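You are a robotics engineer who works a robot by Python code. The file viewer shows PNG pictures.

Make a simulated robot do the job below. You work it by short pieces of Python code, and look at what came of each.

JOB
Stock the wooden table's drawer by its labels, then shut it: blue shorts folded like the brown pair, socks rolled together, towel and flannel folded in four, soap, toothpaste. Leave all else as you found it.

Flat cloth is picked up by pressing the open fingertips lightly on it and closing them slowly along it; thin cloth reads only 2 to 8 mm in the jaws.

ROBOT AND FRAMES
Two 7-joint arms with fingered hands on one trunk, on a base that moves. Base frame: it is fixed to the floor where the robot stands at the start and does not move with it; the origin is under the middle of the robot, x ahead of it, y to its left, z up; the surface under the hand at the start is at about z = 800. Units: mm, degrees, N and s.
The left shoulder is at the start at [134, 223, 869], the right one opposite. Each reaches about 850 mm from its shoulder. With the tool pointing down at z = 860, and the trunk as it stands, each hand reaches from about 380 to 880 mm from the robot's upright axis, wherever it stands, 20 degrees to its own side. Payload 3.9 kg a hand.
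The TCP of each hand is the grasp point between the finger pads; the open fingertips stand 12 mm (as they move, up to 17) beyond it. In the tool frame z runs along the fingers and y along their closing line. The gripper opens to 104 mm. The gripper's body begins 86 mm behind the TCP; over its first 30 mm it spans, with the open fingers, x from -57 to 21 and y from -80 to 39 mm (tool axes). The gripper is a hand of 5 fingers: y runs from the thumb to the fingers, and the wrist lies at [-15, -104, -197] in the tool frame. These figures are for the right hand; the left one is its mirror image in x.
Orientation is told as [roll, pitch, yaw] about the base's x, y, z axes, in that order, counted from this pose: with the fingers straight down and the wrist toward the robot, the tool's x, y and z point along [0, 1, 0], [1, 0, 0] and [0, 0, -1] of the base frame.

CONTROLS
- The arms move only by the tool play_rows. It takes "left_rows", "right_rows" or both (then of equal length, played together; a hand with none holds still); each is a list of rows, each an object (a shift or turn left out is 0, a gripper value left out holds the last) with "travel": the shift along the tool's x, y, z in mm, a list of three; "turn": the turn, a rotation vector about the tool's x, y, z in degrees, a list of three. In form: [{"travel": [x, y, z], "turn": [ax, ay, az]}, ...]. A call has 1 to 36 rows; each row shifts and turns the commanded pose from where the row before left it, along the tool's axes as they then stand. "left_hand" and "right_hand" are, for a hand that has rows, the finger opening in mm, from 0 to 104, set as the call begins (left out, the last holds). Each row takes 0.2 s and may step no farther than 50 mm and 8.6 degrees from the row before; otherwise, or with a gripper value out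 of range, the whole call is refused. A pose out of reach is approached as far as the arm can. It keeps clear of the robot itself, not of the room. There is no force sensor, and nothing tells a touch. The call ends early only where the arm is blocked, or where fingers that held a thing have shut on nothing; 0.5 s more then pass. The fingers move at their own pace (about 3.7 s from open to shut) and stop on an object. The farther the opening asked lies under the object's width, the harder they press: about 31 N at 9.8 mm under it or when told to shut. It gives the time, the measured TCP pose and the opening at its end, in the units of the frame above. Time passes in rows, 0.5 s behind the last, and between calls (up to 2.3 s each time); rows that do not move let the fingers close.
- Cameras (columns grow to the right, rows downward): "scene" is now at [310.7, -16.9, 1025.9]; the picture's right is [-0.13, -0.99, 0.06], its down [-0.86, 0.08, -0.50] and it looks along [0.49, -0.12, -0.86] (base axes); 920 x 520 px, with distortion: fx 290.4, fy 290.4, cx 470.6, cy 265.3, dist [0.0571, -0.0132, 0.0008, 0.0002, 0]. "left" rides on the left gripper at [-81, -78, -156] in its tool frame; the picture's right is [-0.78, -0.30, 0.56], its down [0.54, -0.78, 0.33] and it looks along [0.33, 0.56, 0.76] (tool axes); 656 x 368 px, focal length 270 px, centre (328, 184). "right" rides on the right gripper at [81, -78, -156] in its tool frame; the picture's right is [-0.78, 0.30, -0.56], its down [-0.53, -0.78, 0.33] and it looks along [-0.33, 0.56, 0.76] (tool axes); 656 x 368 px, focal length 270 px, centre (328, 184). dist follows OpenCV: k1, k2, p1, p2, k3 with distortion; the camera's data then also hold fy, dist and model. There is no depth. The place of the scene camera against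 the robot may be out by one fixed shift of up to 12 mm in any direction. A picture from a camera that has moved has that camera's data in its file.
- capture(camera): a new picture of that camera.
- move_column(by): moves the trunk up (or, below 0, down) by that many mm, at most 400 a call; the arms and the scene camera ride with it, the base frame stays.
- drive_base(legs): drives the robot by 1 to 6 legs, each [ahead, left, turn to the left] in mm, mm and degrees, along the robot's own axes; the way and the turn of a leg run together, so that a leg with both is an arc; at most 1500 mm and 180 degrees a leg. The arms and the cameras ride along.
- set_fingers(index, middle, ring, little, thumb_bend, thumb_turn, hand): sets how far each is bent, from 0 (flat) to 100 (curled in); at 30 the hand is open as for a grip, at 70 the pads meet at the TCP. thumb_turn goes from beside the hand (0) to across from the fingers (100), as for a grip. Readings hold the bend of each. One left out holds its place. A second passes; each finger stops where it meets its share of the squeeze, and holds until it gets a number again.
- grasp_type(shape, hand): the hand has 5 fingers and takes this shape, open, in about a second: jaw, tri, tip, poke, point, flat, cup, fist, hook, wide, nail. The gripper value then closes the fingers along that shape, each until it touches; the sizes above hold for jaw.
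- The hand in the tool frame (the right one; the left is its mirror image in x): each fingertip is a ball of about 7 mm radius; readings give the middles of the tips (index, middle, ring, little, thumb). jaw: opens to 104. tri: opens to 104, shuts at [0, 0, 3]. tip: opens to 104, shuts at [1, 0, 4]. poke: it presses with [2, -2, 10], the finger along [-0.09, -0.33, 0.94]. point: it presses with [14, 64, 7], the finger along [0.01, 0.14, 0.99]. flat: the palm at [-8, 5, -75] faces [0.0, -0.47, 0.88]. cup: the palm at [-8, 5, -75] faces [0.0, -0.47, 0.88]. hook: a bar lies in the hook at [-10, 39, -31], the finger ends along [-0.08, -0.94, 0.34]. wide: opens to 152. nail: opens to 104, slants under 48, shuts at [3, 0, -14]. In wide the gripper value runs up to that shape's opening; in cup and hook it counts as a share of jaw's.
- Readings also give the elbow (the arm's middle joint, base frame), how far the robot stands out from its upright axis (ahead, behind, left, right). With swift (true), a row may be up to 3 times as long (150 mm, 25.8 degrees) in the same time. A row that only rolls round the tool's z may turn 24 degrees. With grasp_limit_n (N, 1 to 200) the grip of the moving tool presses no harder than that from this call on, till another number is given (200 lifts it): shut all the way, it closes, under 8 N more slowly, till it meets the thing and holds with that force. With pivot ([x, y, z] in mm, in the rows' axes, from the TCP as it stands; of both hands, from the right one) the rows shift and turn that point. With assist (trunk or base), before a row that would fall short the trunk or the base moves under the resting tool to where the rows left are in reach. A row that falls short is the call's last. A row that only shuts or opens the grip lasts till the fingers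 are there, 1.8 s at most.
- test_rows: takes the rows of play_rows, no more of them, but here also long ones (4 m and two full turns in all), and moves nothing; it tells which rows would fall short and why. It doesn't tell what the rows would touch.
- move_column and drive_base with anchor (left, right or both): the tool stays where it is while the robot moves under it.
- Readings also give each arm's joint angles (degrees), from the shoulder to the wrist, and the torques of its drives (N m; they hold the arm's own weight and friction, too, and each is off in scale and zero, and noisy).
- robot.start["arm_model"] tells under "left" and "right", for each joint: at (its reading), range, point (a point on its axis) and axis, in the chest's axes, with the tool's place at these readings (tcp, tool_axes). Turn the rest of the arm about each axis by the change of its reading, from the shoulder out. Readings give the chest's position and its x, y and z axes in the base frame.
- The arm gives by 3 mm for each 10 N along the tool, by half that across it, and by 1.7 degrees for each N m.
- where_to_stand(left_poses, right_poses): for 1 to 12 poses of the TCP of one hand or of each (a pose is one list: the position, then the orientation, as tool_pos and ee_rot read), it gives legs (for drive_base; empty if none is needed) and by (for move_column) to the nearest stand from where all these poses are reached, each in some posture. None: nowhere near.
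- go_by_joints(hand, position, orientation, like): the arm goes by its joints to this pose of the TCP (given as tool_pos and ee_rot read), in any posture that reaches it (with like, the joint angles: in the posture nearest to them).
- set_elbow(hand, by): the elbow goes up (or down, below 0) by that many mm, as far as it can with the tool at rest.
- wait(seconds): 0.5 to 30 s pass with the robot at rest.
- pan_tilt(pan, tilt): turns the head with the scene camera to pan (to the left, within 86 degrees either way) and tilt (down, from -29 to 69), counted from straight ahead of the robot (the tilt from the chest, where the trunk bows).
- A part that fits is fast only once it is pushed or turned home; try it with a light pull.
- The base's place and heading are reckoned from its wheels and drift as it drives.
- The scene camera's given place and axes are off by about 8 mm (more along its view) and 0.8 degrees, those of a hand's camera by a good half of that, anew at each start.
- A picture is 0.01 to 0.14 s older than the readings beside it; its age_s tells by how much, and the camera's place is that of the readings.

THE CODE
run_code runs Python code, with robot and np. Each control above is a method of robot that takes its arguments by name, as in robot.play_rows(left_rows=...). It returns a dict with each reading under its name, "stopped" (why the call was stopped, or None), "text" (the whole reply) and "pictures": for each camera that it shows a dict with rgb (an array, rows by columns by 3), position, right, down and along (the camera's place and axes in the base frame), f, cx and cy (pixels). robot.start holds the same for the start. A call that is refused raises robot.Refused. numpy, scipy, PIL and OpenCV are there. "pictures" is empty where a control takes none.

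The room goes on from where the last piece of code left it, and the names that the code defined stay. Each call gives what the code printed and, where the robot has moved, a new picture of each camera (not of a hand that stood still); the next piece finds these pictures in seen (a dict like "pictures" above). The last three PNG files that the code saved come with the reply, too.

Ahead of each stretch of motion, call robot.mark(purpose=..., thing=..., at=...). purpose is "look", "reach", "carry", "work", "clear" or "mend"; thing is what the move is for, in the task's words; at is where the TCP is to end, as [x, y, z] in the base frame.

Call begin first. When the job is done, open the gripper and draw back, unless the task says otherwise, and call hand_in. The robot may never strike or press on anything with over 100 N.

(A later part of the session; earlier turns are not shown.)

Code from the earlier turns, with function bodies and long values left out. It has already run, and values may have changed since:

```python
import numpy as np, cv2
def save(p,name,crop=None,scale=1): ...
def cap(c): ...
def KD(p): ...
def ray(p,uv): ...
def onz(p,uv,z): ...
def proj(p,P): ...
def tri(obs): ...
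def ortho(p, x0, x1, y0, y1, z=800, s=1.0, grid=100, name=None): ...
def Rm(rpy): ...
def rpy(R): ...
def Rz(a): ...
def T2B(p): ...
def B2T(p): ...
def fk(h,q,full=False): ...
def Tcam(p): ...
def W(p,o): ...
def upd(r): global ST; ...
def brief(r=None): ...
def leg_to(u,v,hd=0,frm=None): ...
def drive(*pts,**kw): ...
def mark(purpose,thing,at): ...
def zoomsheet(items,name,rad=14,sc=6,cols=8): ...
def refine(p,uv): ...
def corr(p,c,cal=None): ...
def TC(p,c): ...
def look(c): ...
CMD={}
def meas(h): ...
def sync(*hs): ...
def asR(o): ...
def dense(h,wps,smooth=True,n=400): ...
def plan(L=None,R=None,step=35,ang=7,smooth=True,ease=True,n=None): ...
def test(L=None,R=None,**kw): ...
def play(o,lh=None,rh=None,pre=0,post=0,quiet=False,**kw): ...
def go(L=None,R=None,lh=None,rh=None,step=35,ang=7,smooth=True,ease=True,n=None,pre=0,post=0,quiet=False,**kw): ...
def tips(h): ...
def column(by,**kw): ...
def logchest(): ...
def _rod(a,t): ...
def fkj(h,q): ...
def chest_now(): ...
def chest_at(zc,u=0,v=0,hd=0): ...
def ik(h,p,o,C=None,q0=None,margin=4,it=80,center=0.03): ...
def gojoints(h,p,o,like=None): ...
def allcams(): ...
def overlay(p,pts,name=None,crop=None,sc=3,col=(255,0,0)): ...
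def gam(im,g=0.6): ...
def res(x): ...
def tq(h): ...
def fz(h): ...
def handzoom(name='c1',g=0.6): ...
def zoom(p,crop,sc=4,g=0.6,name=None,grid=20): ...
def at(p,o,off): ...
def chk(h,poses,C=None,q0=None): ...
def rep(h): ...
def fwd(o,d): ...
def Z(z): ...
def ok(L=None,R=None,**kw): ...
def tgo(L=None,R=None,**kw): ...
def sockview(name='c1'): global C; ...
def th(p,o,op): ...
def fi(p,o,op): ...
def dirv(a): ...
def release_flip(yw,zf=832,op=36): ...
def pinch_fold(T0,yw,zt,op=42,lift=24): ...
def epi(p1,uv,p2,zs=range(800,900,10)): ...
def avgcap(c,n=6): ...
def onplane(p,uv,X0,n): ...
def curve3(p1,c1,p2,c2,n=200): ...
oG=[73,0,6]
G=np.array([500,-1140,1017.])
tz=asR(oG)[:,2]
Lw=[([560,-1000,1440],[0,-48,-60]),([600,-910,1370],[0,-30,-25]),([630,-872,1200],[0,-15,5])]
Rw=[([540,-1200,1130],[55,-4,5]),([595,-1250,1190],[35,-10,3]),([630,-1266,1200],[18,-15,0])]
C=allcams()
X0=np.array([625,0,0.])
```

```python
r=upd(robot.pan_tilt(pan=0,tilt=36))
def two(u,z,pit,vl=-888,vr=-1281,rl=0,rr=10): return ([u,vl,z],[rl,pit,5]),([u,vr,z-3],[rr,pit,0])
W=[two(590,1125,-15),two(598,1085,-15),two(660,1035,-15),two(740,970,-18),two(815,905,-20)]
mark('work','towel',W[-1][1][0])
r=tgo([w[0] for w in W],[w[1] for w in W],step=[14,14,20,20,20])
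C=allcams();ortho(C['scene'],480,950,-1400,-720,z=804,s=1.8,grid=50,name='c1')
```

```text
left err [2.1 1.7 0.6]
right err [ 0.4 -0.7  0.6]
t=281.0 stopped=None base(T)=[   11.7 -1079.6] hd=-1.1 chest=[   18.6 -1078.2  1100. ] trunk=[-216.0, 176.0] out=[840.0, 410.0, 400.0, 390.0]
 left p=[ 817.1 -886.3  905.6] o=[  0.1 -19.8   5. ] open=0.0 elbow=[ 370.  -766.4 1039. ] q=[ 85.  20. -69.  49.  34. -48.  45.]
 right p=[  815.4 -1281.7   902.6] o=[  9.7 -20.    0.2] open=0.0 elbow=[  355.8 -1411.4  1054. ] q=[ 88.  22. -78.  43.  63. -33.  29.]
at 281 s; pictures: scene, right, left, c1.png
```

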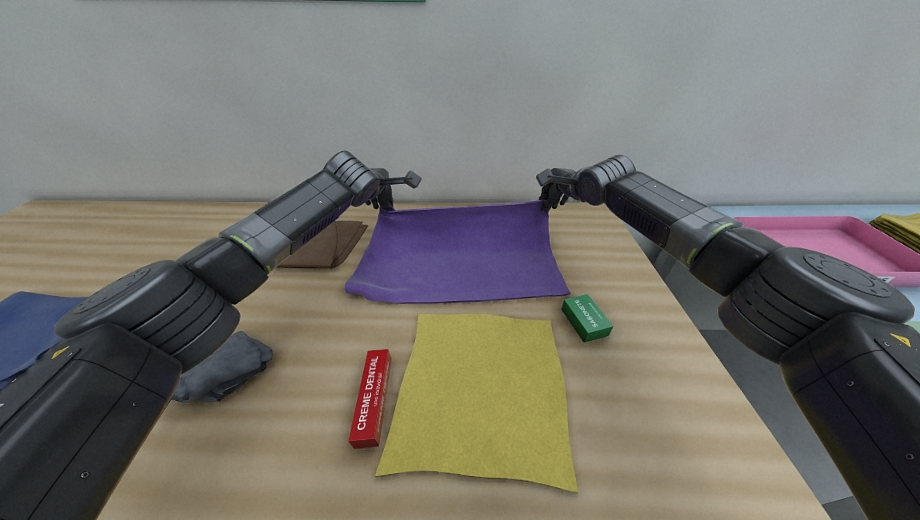

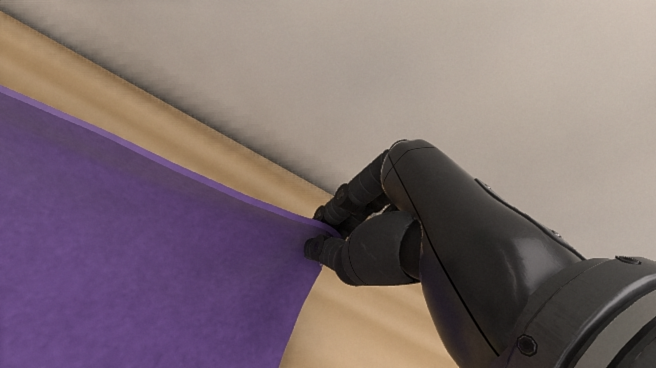

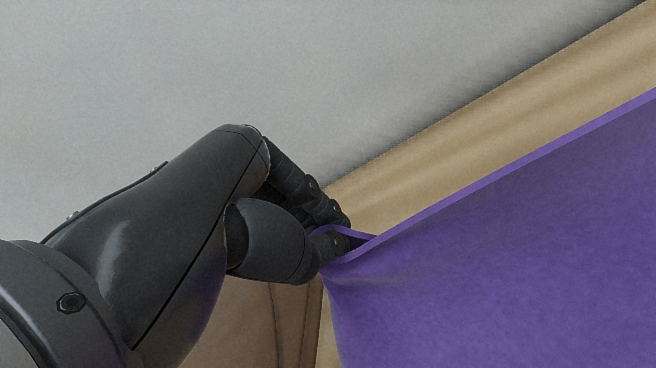

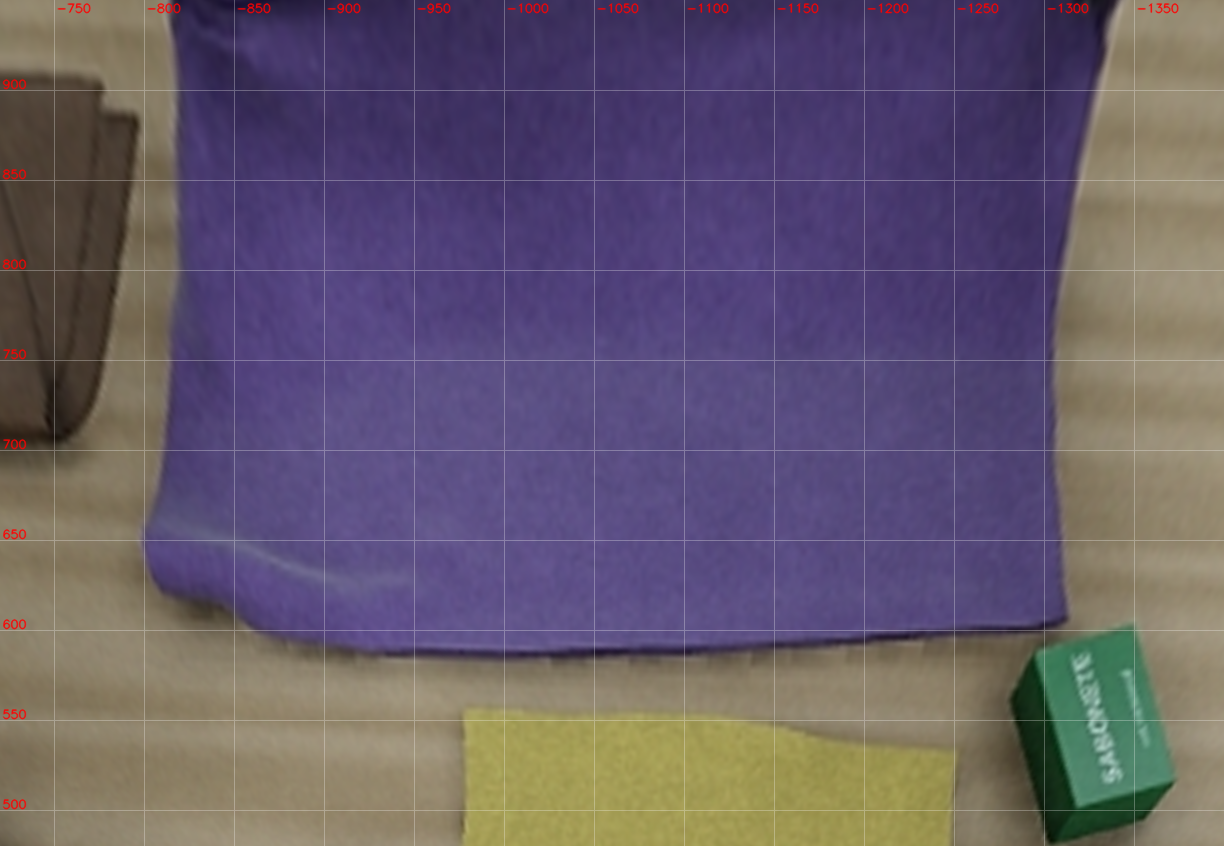

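```python
r=tgo([([836,-888,942],[0,-25,5])],[([828,-1281,925],[10,-25,0])],step=10,quiet=True)
C=allcams();ortho(C['scene'],480,950,-1400,-720,z=804,s=1.8,grid=50,name='c1')
```

```text
at 283 s; pictures: scene, right, left, c1.png
```

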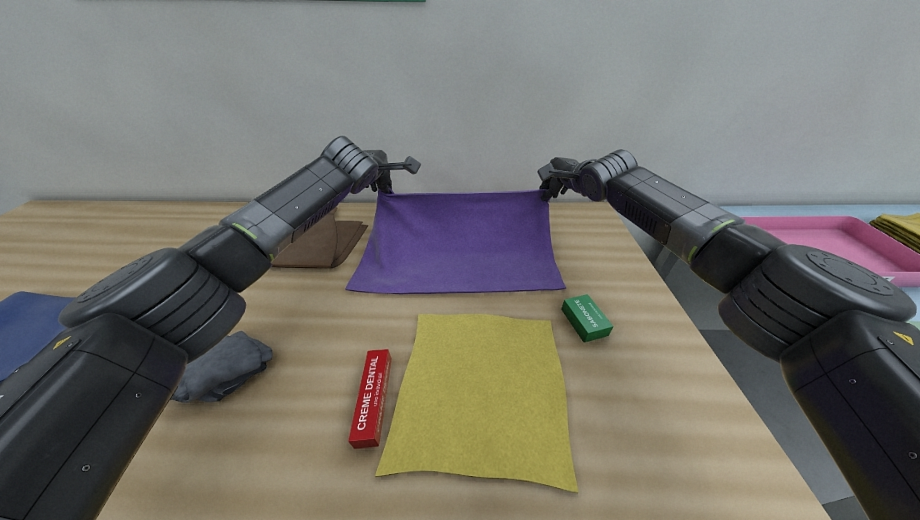

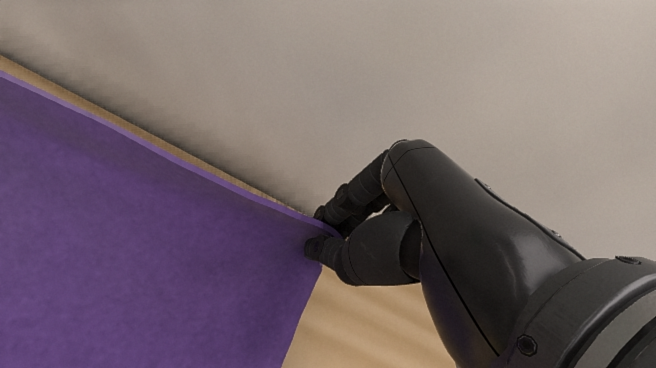

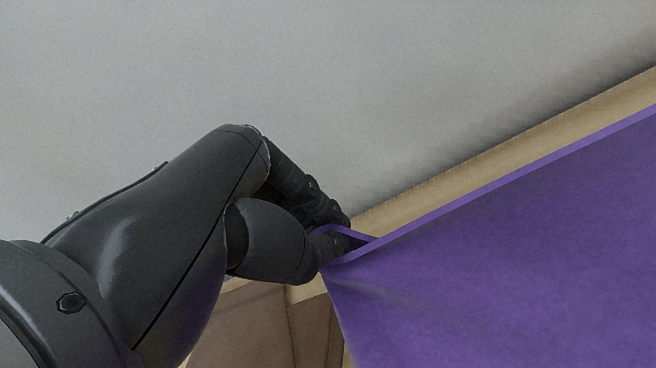

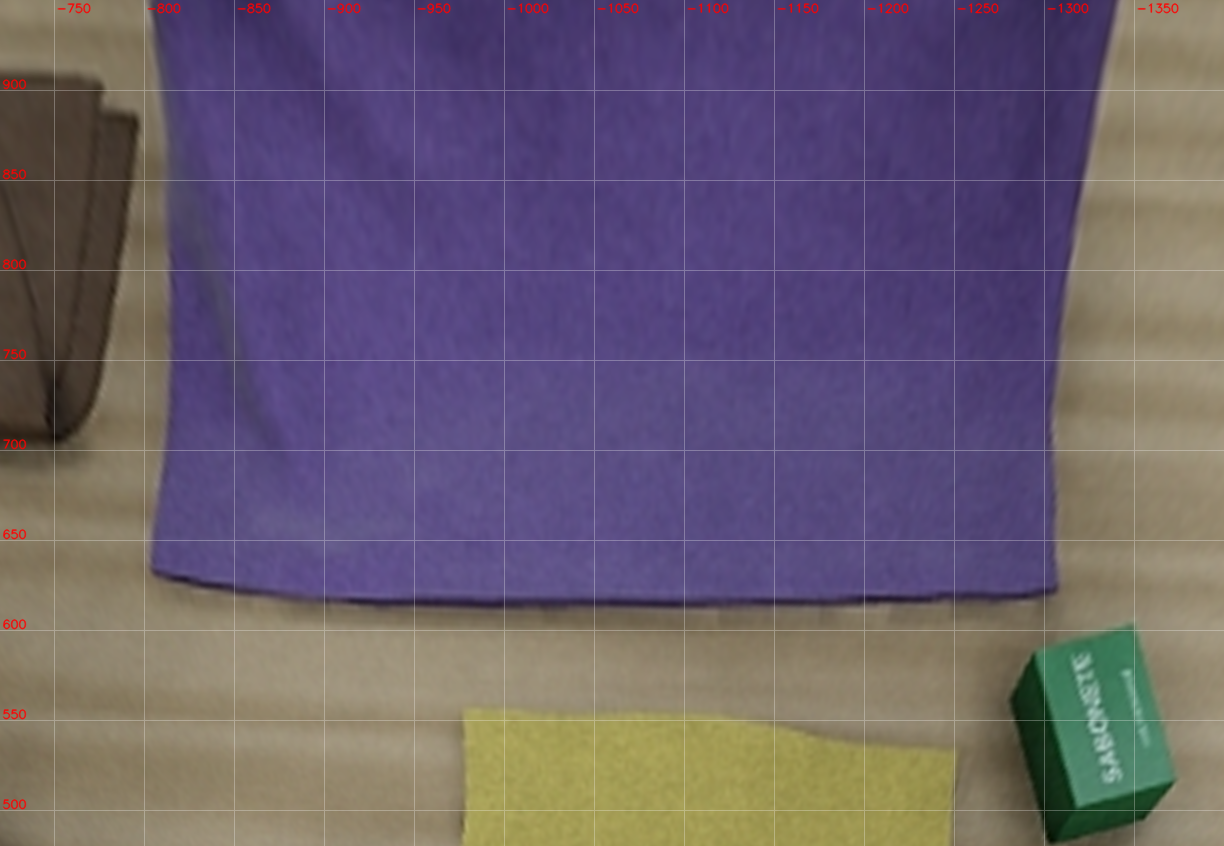

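```python
W=[two(822,903,-25),two(770,917,-28),two(700,897,-30),two(640,836,-30)]
Lw=[w[0] for w in W];Rw=[w[1] for w in W]
Lw[-1]=([641,-888,832],[0,-38,5]);Rw[-1]=([638,-1281,834],[6,-28,0])
mark('work','towel',Rw[-1][0])
r=tgo(Lw,Rw,step=17)
C=allcams();ortho(C['scene'],480,950,-1400,-720,z=808,s=1.8,grid=50,name='c1');handzoom('c2',0.7)
```

```text
left err [ 1.8  0.7 -0.9]
right err [-0.3 -0.7  0.8]
t=288.0 stopped=None base(T)=[   11.7 -1079.6] hd=-1.1 chest=[   16.8 -1078.2  1099.5] trunk=[-216.0, 176.0] out=[660.0, 410.0, 510.0, 530.0]
 left p=[ 642.8 -887.3  831.1] o=[ -0.1 -38.2   5.2] open=0.0 elbow=[ 261.8 -644.3  947. ] q=[ 58.  44. -72. 105. -13. -63.  86.]
 right p=[  637.7 -1281.7   834.8] o=[  5.9 -28.    0.1] open=0.0 elbow=[  246.7 -1538.2   983. ] q=[ 66.  48. -74. 103.  10. -49.  77.]
at 288 s; pictures: scene, right, left, c1.png, c2.png
```

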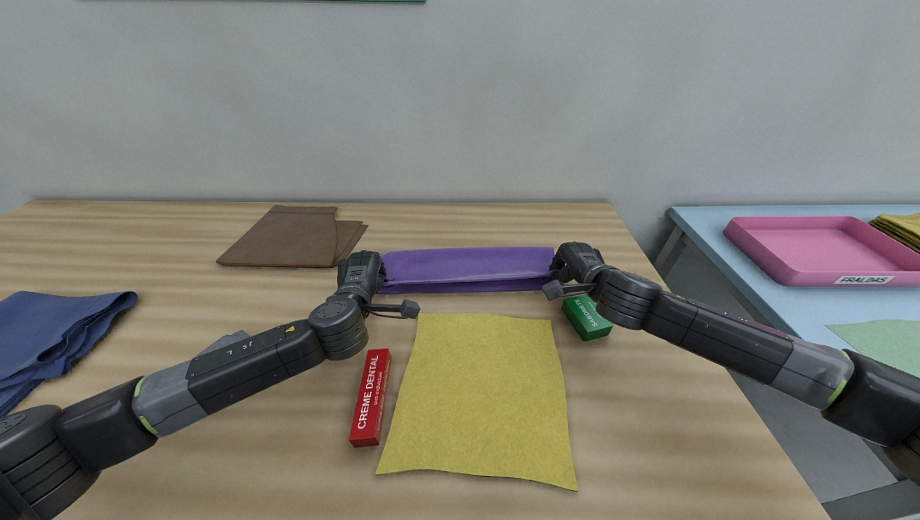

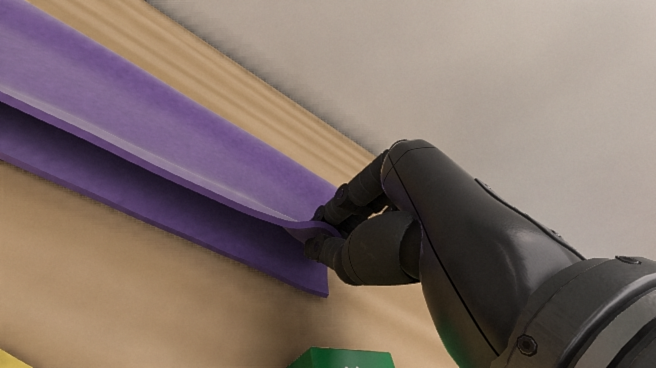

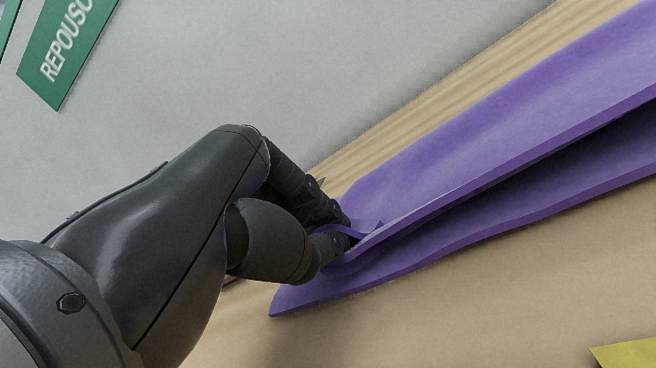

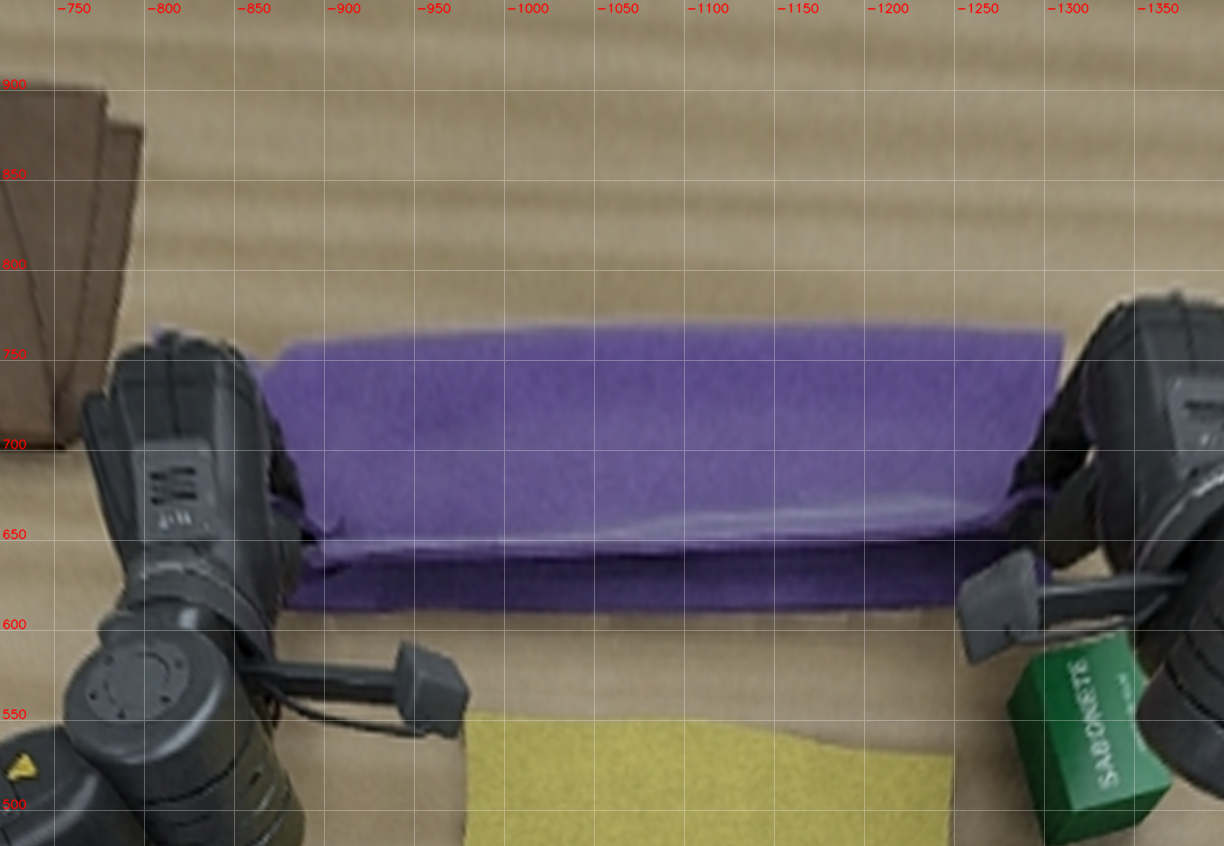

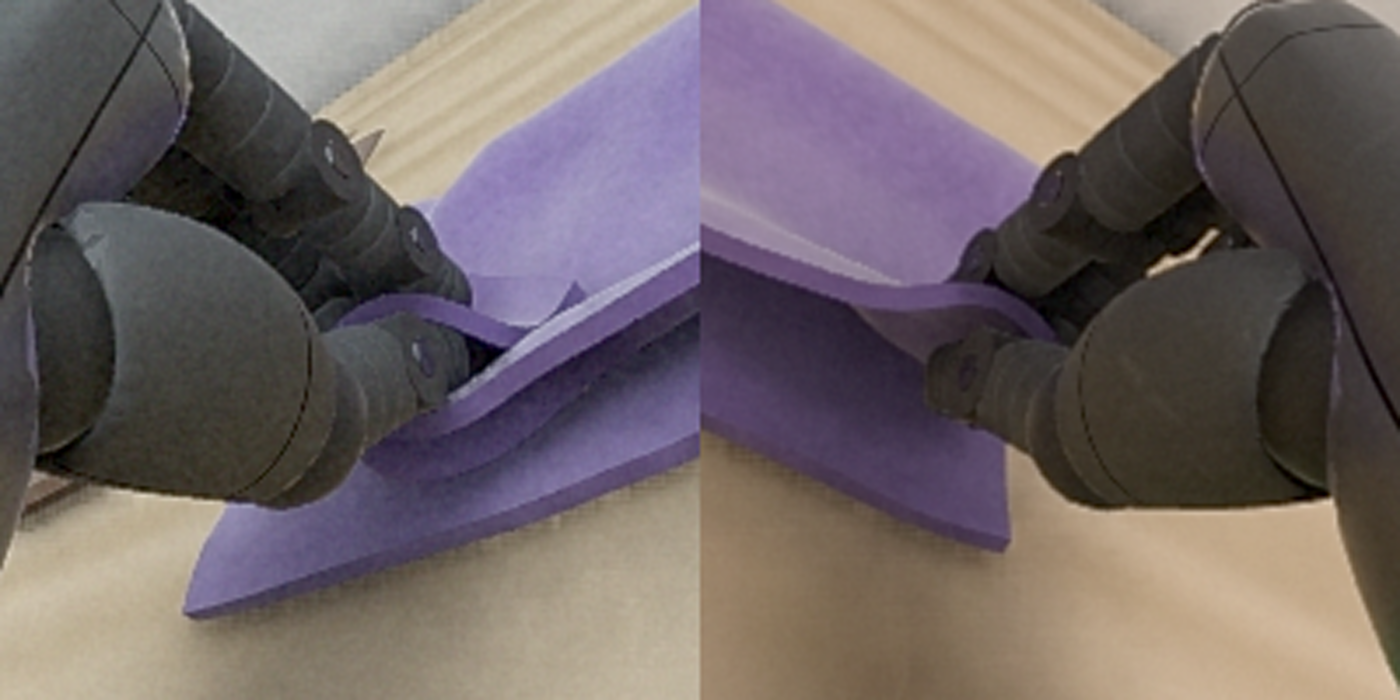

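```python
oL=[0,-38,5]
mark('clear','towel',[640,-760,900])
r=tgo([([646,-886,838],oL),([644,-850,838],oL),([642,-795,836],oL),([620,-740,900],[0,-20,0])],None,lh=28,step=[1.8,14,16,25],quiet=True)
r=tgo(None,[([640,-1282,840],[6,-28,0]),([622,-1330,862],[6,-24,0]),([590,-1400,950],[0,-10,10])],rh=30,step=[1.4,18,30],quiet=True)
C=allcams();ortho(C['scene'],480,950,-1400,-720,z=808,s=1.8,grid=50,name='c1')
```

```text
at 296 s; pictures: scene, right, left, c1.png
```

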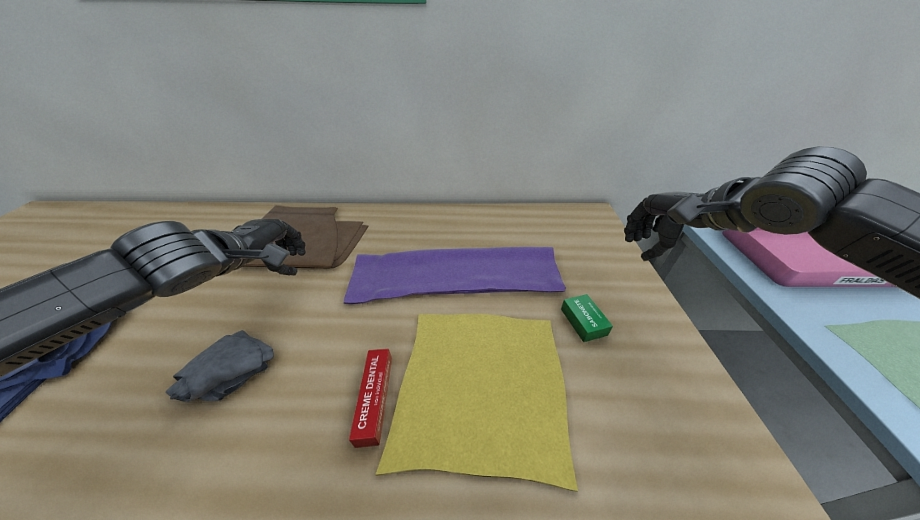

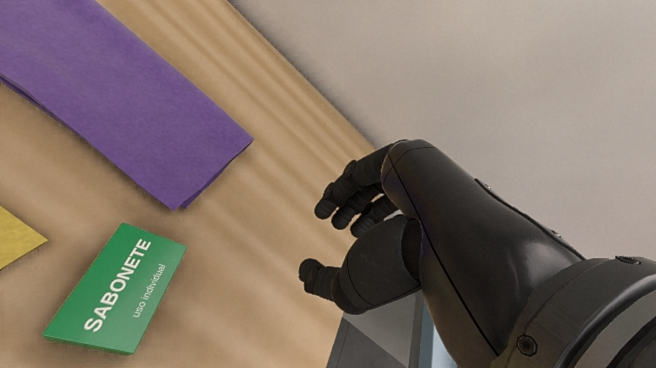

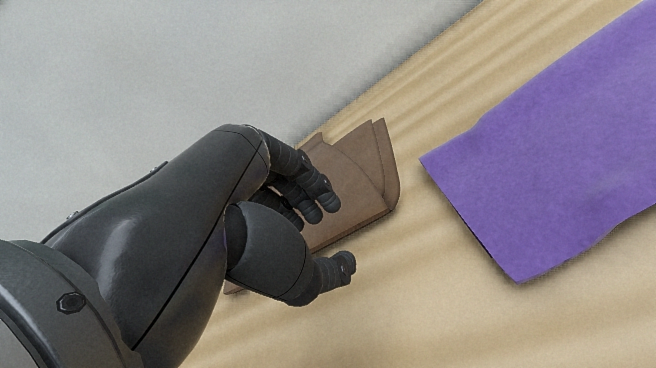

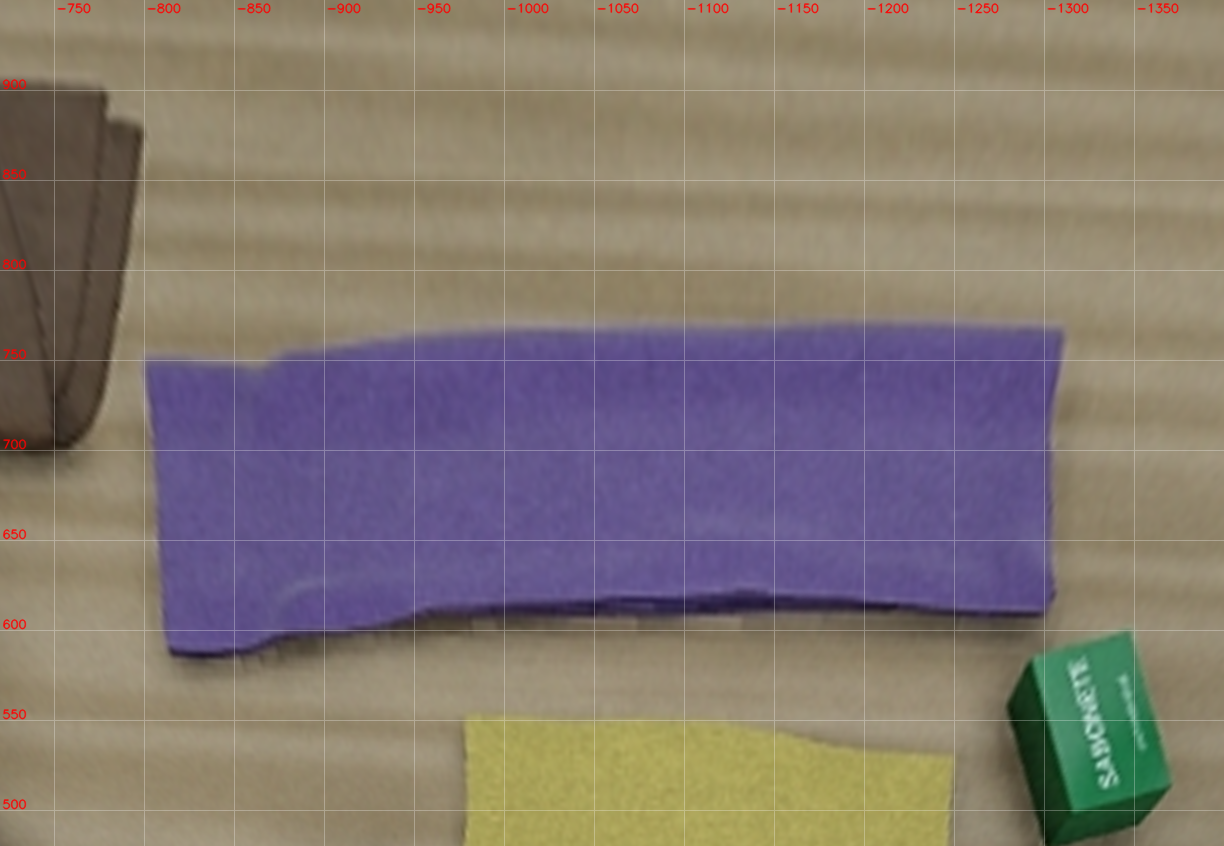

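```python
oL=[0,-6,-5];T0=np.array([574,-834,806.5])
mark('mend','towel',[600,-834,812])
r=tgo([th(T0+[10,20,50],[0,-10,-3],26),th(T0+Z(22),oL,26),th(T0,oL,26)],None,step=[30,15,10],quiet=True);rep('left')
zoom(look('left'),(260,150,440,330),4,g=0.7,name='c2')
p=CMD['left'][0]
r=go([(p+[10,0,-1],oL)],None,lh=0,n=6,ease=False,post=2,quiet=True);rep('left')
r=tgo([([625,-834,850],[0,-20,-3]),([690,-834,895],[0,-30,0])],None,step=16,quiet=True)
C=allcams();zoom(C['left'],(230,150,480,368),4,g=0.7,name='c1')
```

```text
left cmd [ 593.9 -835.7  812.1] err [2.  0.5 2.8] open 28.5 tq [11.9  0.1  3.8  1.3]
[[ 616.9 -843.   813.2]
 [ 618.1 -826.6  814.2]
 [ 619.1 -809.6  816.4]
 [ 575.8 -833.5  809.6]]
left cmd [ 603.9 -835.7  811.1] err [ 2.2 -0.4  4.4] open 0.0 tq [11.   0.2  2.8  1.2]
[[ 610.2 -843.6  811.2]
 [ 610.8 -826.9  813.5]
 [ 609.1 -810.2  814.6]
 [ 600.6 -836.7  812.3]]
at 303 s; pictures: scene, left, c2.png, c1.png
```

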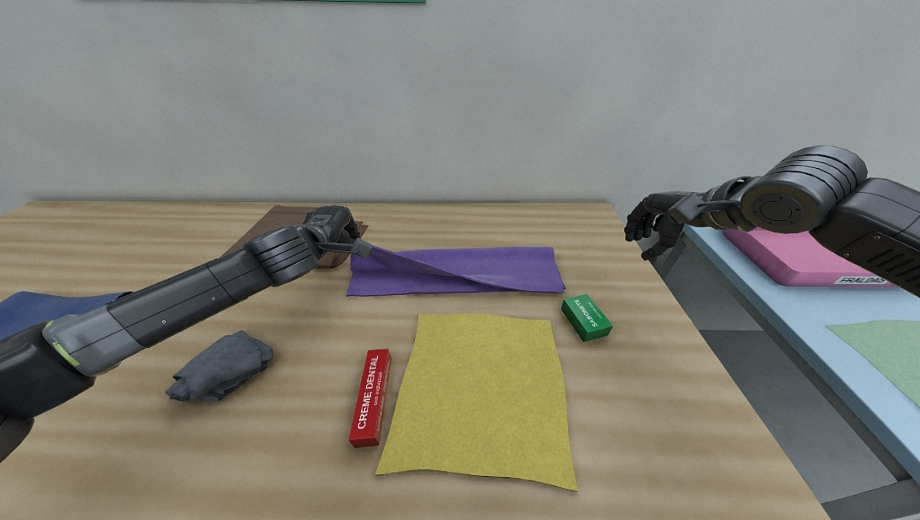

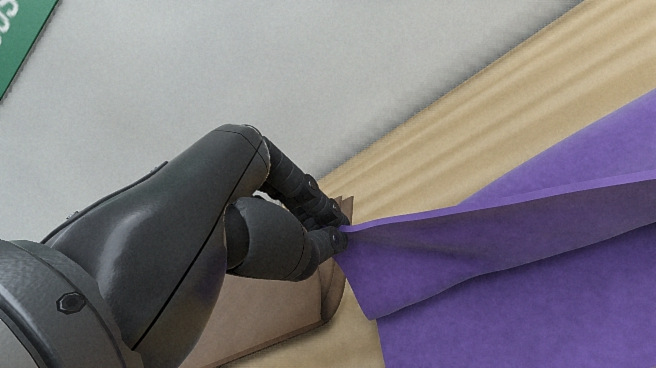

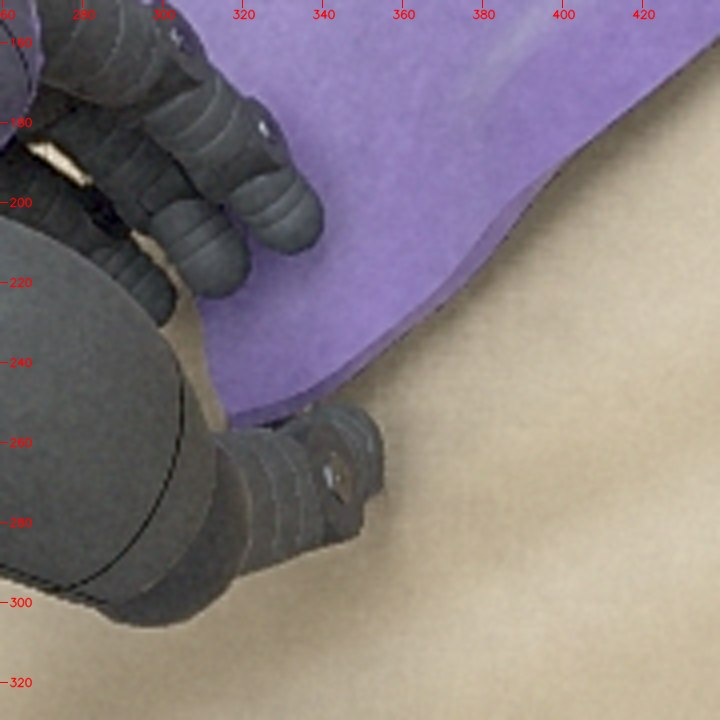

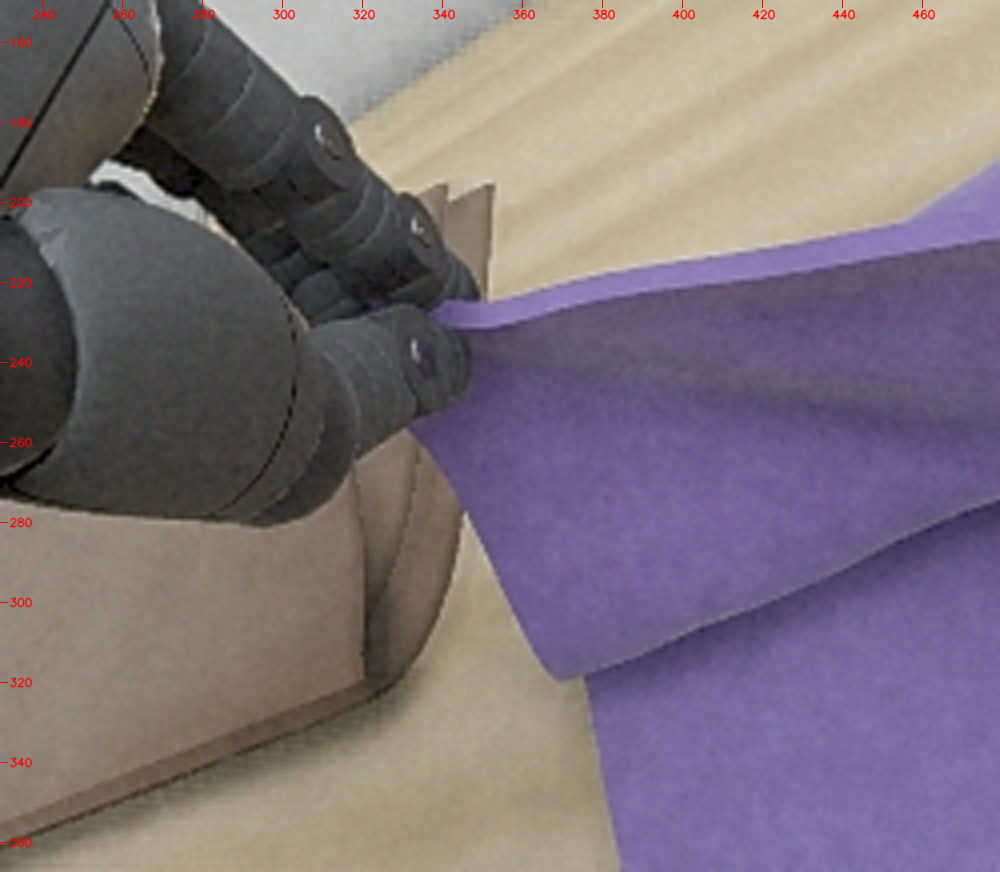

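```python
import inspect
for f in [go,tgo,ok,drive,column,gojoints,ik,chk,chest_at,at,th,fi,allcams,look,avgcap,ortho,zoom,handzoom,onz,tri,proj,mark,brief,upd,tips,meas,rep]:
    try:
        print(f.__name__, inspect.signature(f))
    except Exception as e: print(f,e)
print(CMD)
P=allcams()
print(type(P))
```

```text
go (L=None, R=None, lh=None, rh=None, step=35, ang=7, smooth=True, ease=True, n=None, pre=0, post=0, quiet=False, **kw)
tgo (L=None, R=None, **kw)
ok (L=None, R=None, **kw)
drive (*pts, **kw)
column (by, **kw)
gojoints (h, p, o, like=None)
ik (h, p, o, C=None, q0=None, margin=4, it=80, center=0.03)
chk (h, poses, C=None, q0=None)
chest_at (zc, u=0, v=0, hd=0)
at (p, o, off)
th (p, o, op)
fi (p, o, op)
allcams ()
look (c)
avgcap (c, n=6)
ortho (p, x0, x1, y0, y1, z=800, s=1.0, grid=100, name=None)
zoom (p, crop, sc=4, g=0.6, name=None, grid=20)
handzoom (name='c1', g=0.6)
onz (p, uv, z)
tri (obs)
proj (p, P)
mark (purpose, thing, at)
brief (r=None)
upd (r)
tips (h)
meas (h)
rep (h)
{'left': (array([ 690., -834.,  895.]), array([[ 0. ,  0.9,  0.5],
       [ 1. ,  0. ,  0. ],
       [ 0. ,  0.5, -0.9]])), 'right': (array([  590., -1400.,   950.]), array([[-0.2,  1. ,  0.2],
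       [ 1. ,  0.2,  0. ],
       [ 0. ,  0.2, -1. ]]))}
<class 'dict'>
at 303 s; pictures: none, as the robot has not moved
```

```python
S=avgcap('scene',6); Lc=avgcap('left',4); Rc=avgcap('right',4)
save(gam(S['rgb'],0.7),'a',scale=1.6)
zoom(S,(300,220,560,360),sc=5,g=0.55,name='b')
save(gam(np.vstack([Lc['rgb'],Rc['rgb']]),0.6),'c',scale=1.5)
brief()
```

```text
t=302.5 stopped=None base(T)=[   11.7 -1079.6] hd=-1.1 chest=[   16.7 -1078.4  1100. ] trunk=[-216.0, 176.0] out=[700.0, 410.0, 540.0, 580.0]
 left p=[ 691.2 -833.9  894.6] o=[ -0.2 -30.2  -0. ] open=0.0 elbow=[ 271.2 -618.8 1015. ] q=[ 74.  51. -73.  96.  17. -49.  68.]
 right p=[  590.3 -1401.3   950.5] o=[-0.1 -9.8  9.9] open=31.0 elbow=[  199.3 -1593.5  1083. ] q=[ 90.  65. -76. 101.  67. -57.  30.]
at 303 s; pictures: a.png, b.png, c.png
```

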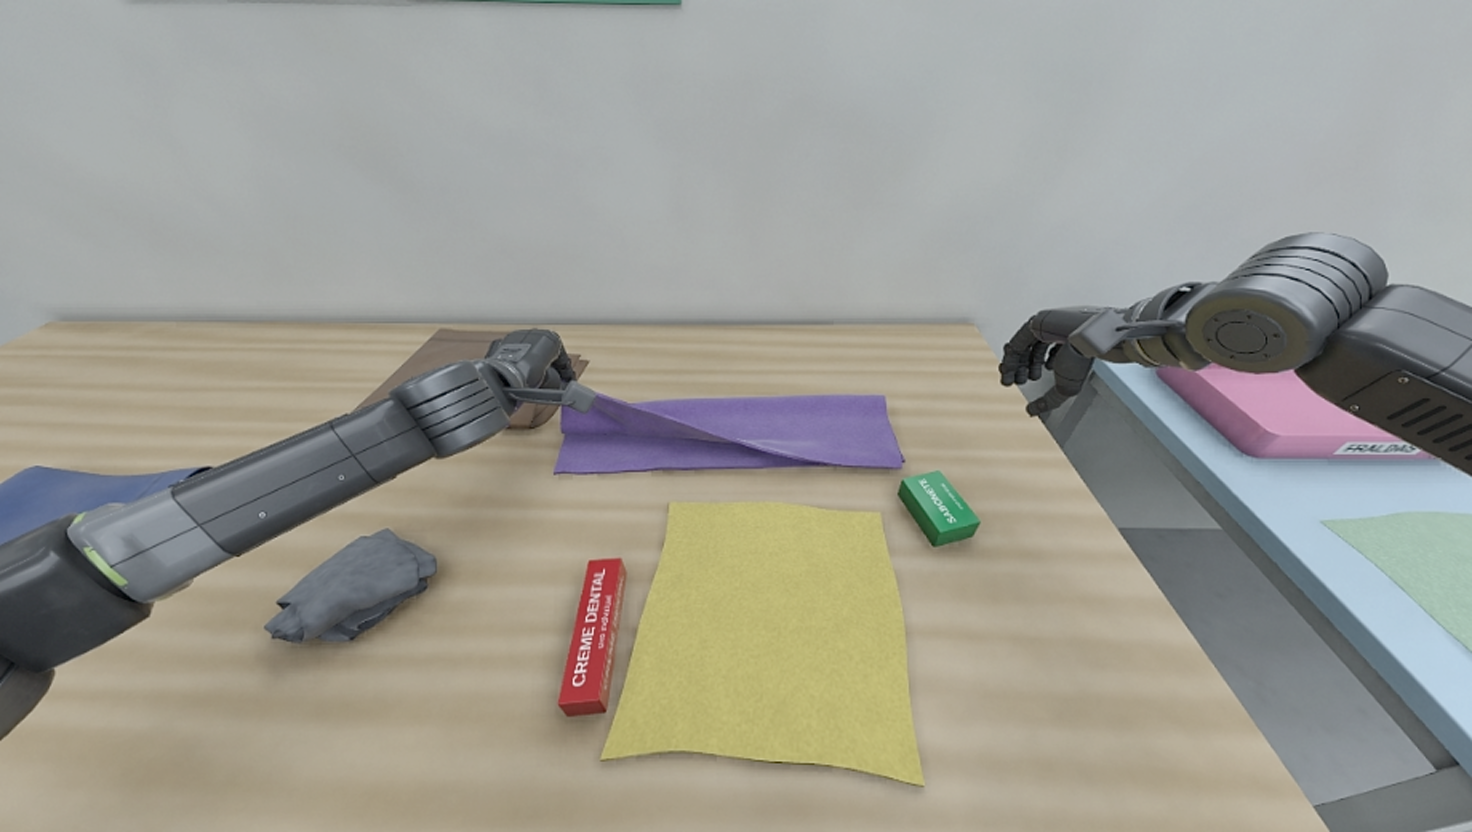

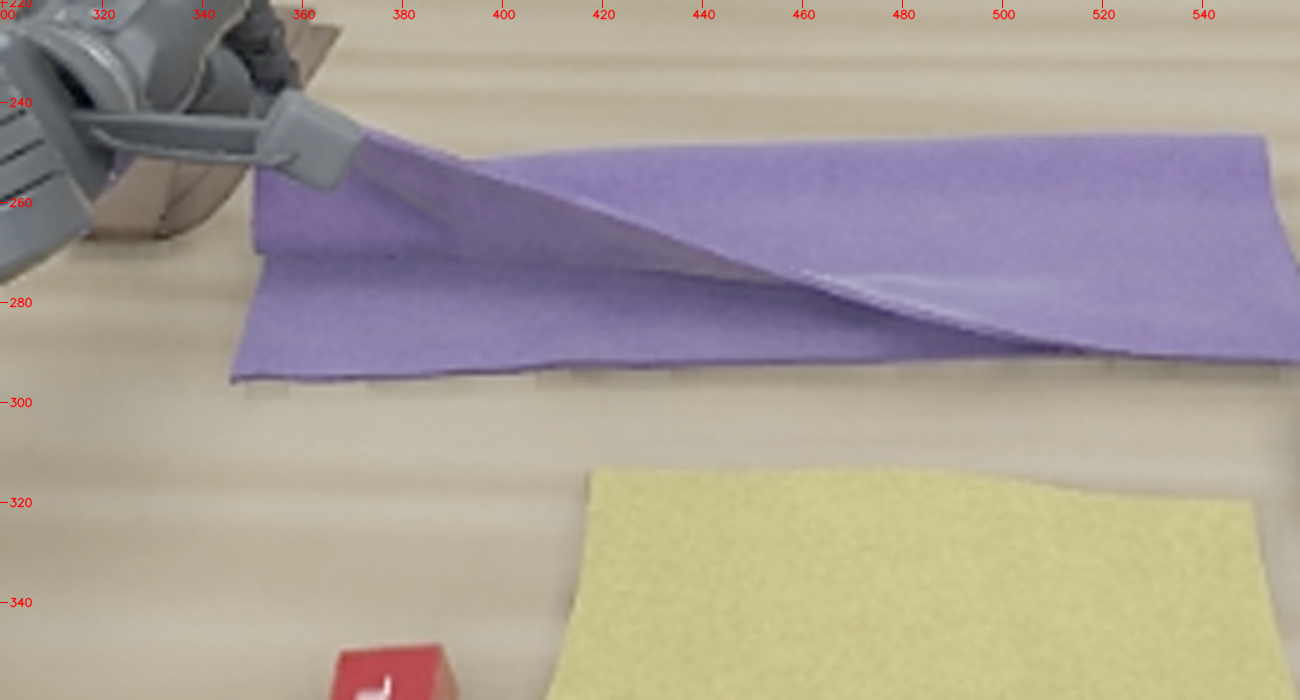

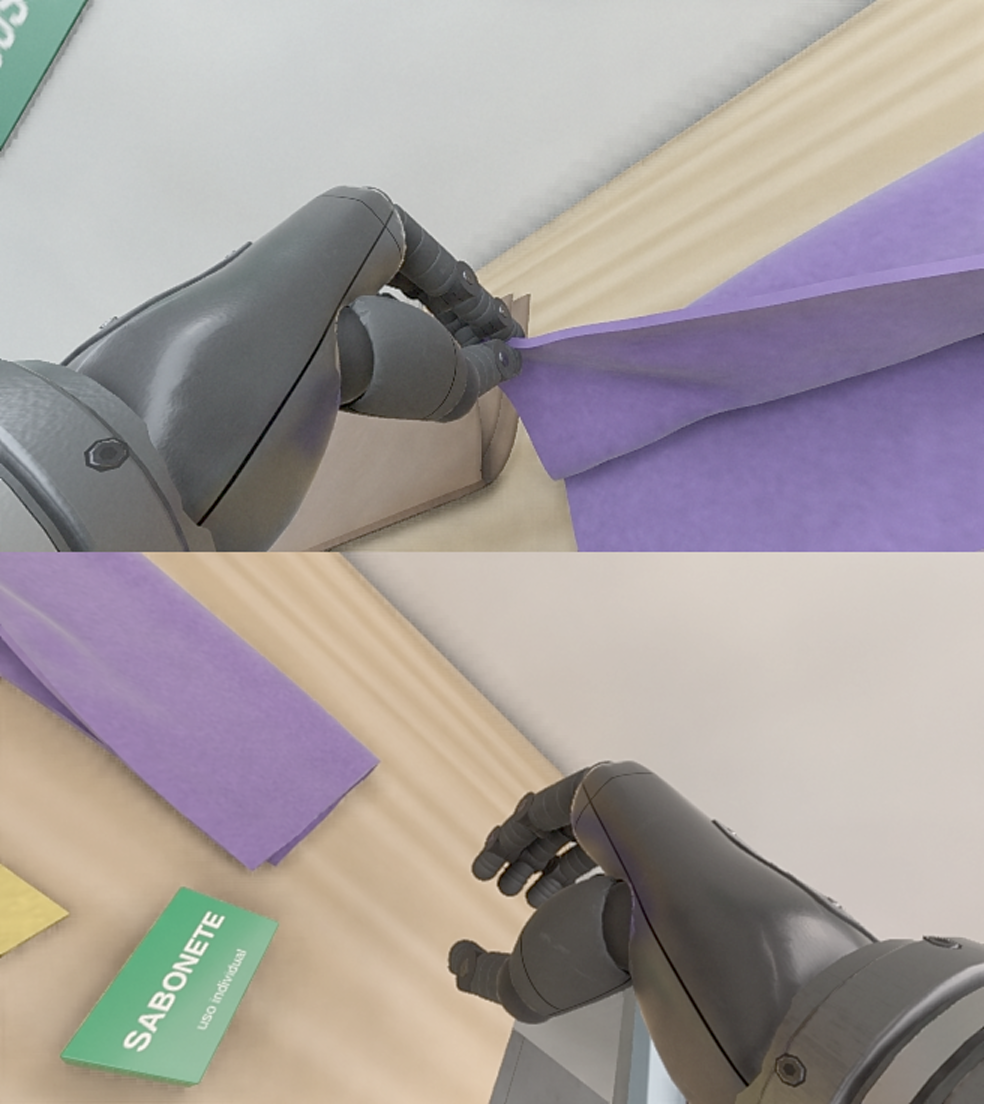

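```python
for uv,z in [((346,295.5),803),((350.5,269.5),812),((394,251.5),820),((430,248.5),820),((552,247),820),((563,292),806),((500,290),803),((420,292),803)]:
    print(uv,onz(S,uv,z))
print(onz(Lc,(372,319),812),onz(Lc,(457,206),820),onz(Lc,(654,88),820))
print(tri([(S,(350.5,269.5)),(Lc,(371,319))]))
print(onz(Rc,(167,211),806),onz(Rc,(183,209),803),onz(Rc,(252,141),812))
im=gam(ortho(S,560,860,-1380,-740,z=806,s=2,grid=50),0.7);save(im,'a')
```

```text
(346, 295.5) [ 612.5 -811.7  803. ]
(350.5, 269.5) [ 687.7 -803.2  812. ]
(394, 251.5) [ 743.1 -898.4  820. ]
(430, 248.5) [ 752.8 -988.7  820. ]
(552, 247) [  750.1 -1303.6   820. ]
(563, 292) [  606.9 -1297.6   806. ]
(500, 290) [  619.  -1157.4   803. ]
(420, 292) [ 617.9 -975.   803. ]
[ 677.8 -810.1  812. ] [ 737.4 -912.1  820. ] [  747.8 -1065.5   820. ]
(array([ 662.7, -818.7,  834. ]), [2.6, 2.6])
[  603.4 -1293.8   806. ] [  616.6 -1303.1   803. ] [  753.4 -1302.9   812. ]
at 303 s; pictures: a.png
```

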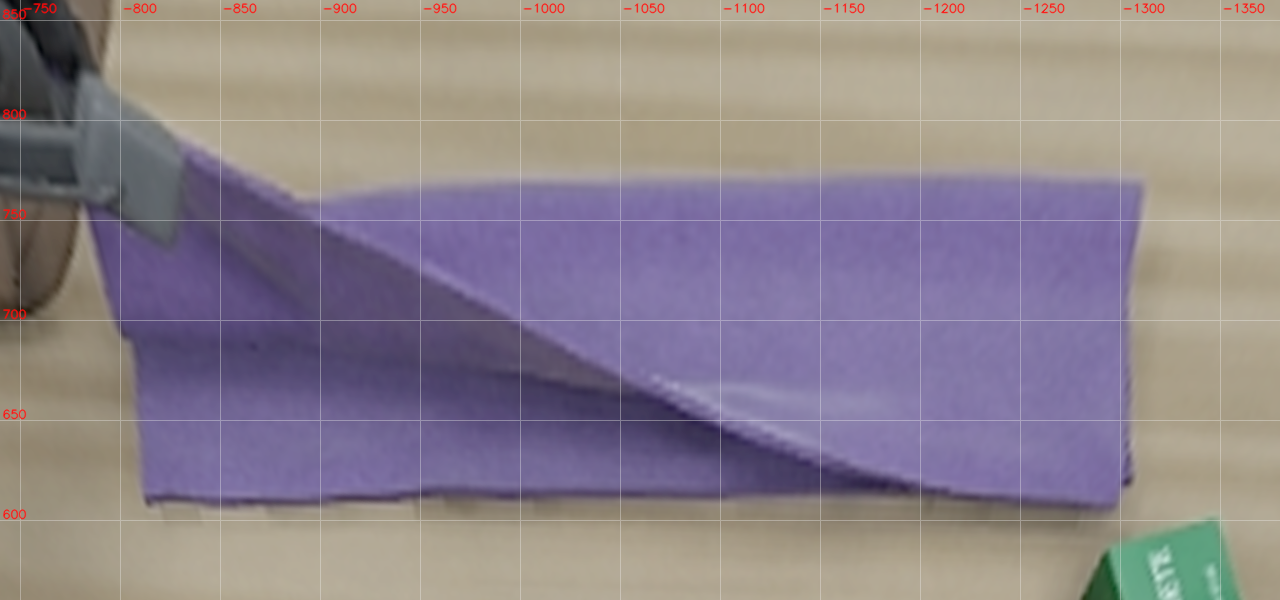

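```python
mark('work','towel',(632,-838,828))
r=tgo(L=[((735,-856,918),[0,-18,0]),((748,-860,922),[0,-14,0])],step=25)
r=tgo(L=[((700,-850,905),[0,-26,0]),((655,-841,866),[0,-35,0]),((632,-838,828),[0,-39,0])],step=25)
S=avgcap('scene',4); Lc=avgcap('left',3)
zoom(S,(300,220,580,360),sc=5,g=0.55,name='b')
save(gam(Lc['rgb'],0.6),'c',scale=2)
save(gam(ortho(S,560,860,-1380,-740,z=806,s=2,grid=50),0.7),'a')
```

```text
left err [ 0.7  0.2 -0.2]
t=303.9 stopped=None base(T)=[   11.7 -1079.6] hd=-1.1 chest=[   17.5 -1078.7  1098.9] trunk=[-216.0, 176.0] out=[770.0, 410.0, 470.0, 580.0]
 left p=[ 748.7 -859.8  921.8] o=[  0.2 -14.3  -0.2] open=0.0 elbow=[ 339.  -686.8 1060. ] q=[ 88.  36. -76.  71.  48. -55.  44.]
 right p=[  590.3 -1401.6   950.5] o=[-0.1 -9.9  9.9] open=31.0 elbow=[  199.3 -1593.5  1083. ] q=[ 90.  65. -76. 102.  67. -57.  30.]
left err [ 0.4  0.4 -0.9]
t=306.6 stopped=None base(T)=[   11.7 -1079.6] hd=-1.1 chest=[   16.2 -1078.4  1100.5] trunk=[-216.0, 176.0] out=[640.0, 410.0, 550.0, 580.0]
 left p=[ 632.4 -837.6  827.1] o=[  0.1 -38.9   0. ] open=0.0 elbow=[ 226.9 -601.9  974. ] q=[ 58.  55. -74. 106. -15. -50.  91.]
 right p=[  590.6 -1401.4   950. ] o=[-0.1 -9.8  9.9] open=31.0 elbow=[  200.2 -1593.8  1083. ] q=[ 90.  65. -76. 101.  67. -56.  30.]
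at 307 s; pictures: scene, left, b.png, c.png, a.png
```

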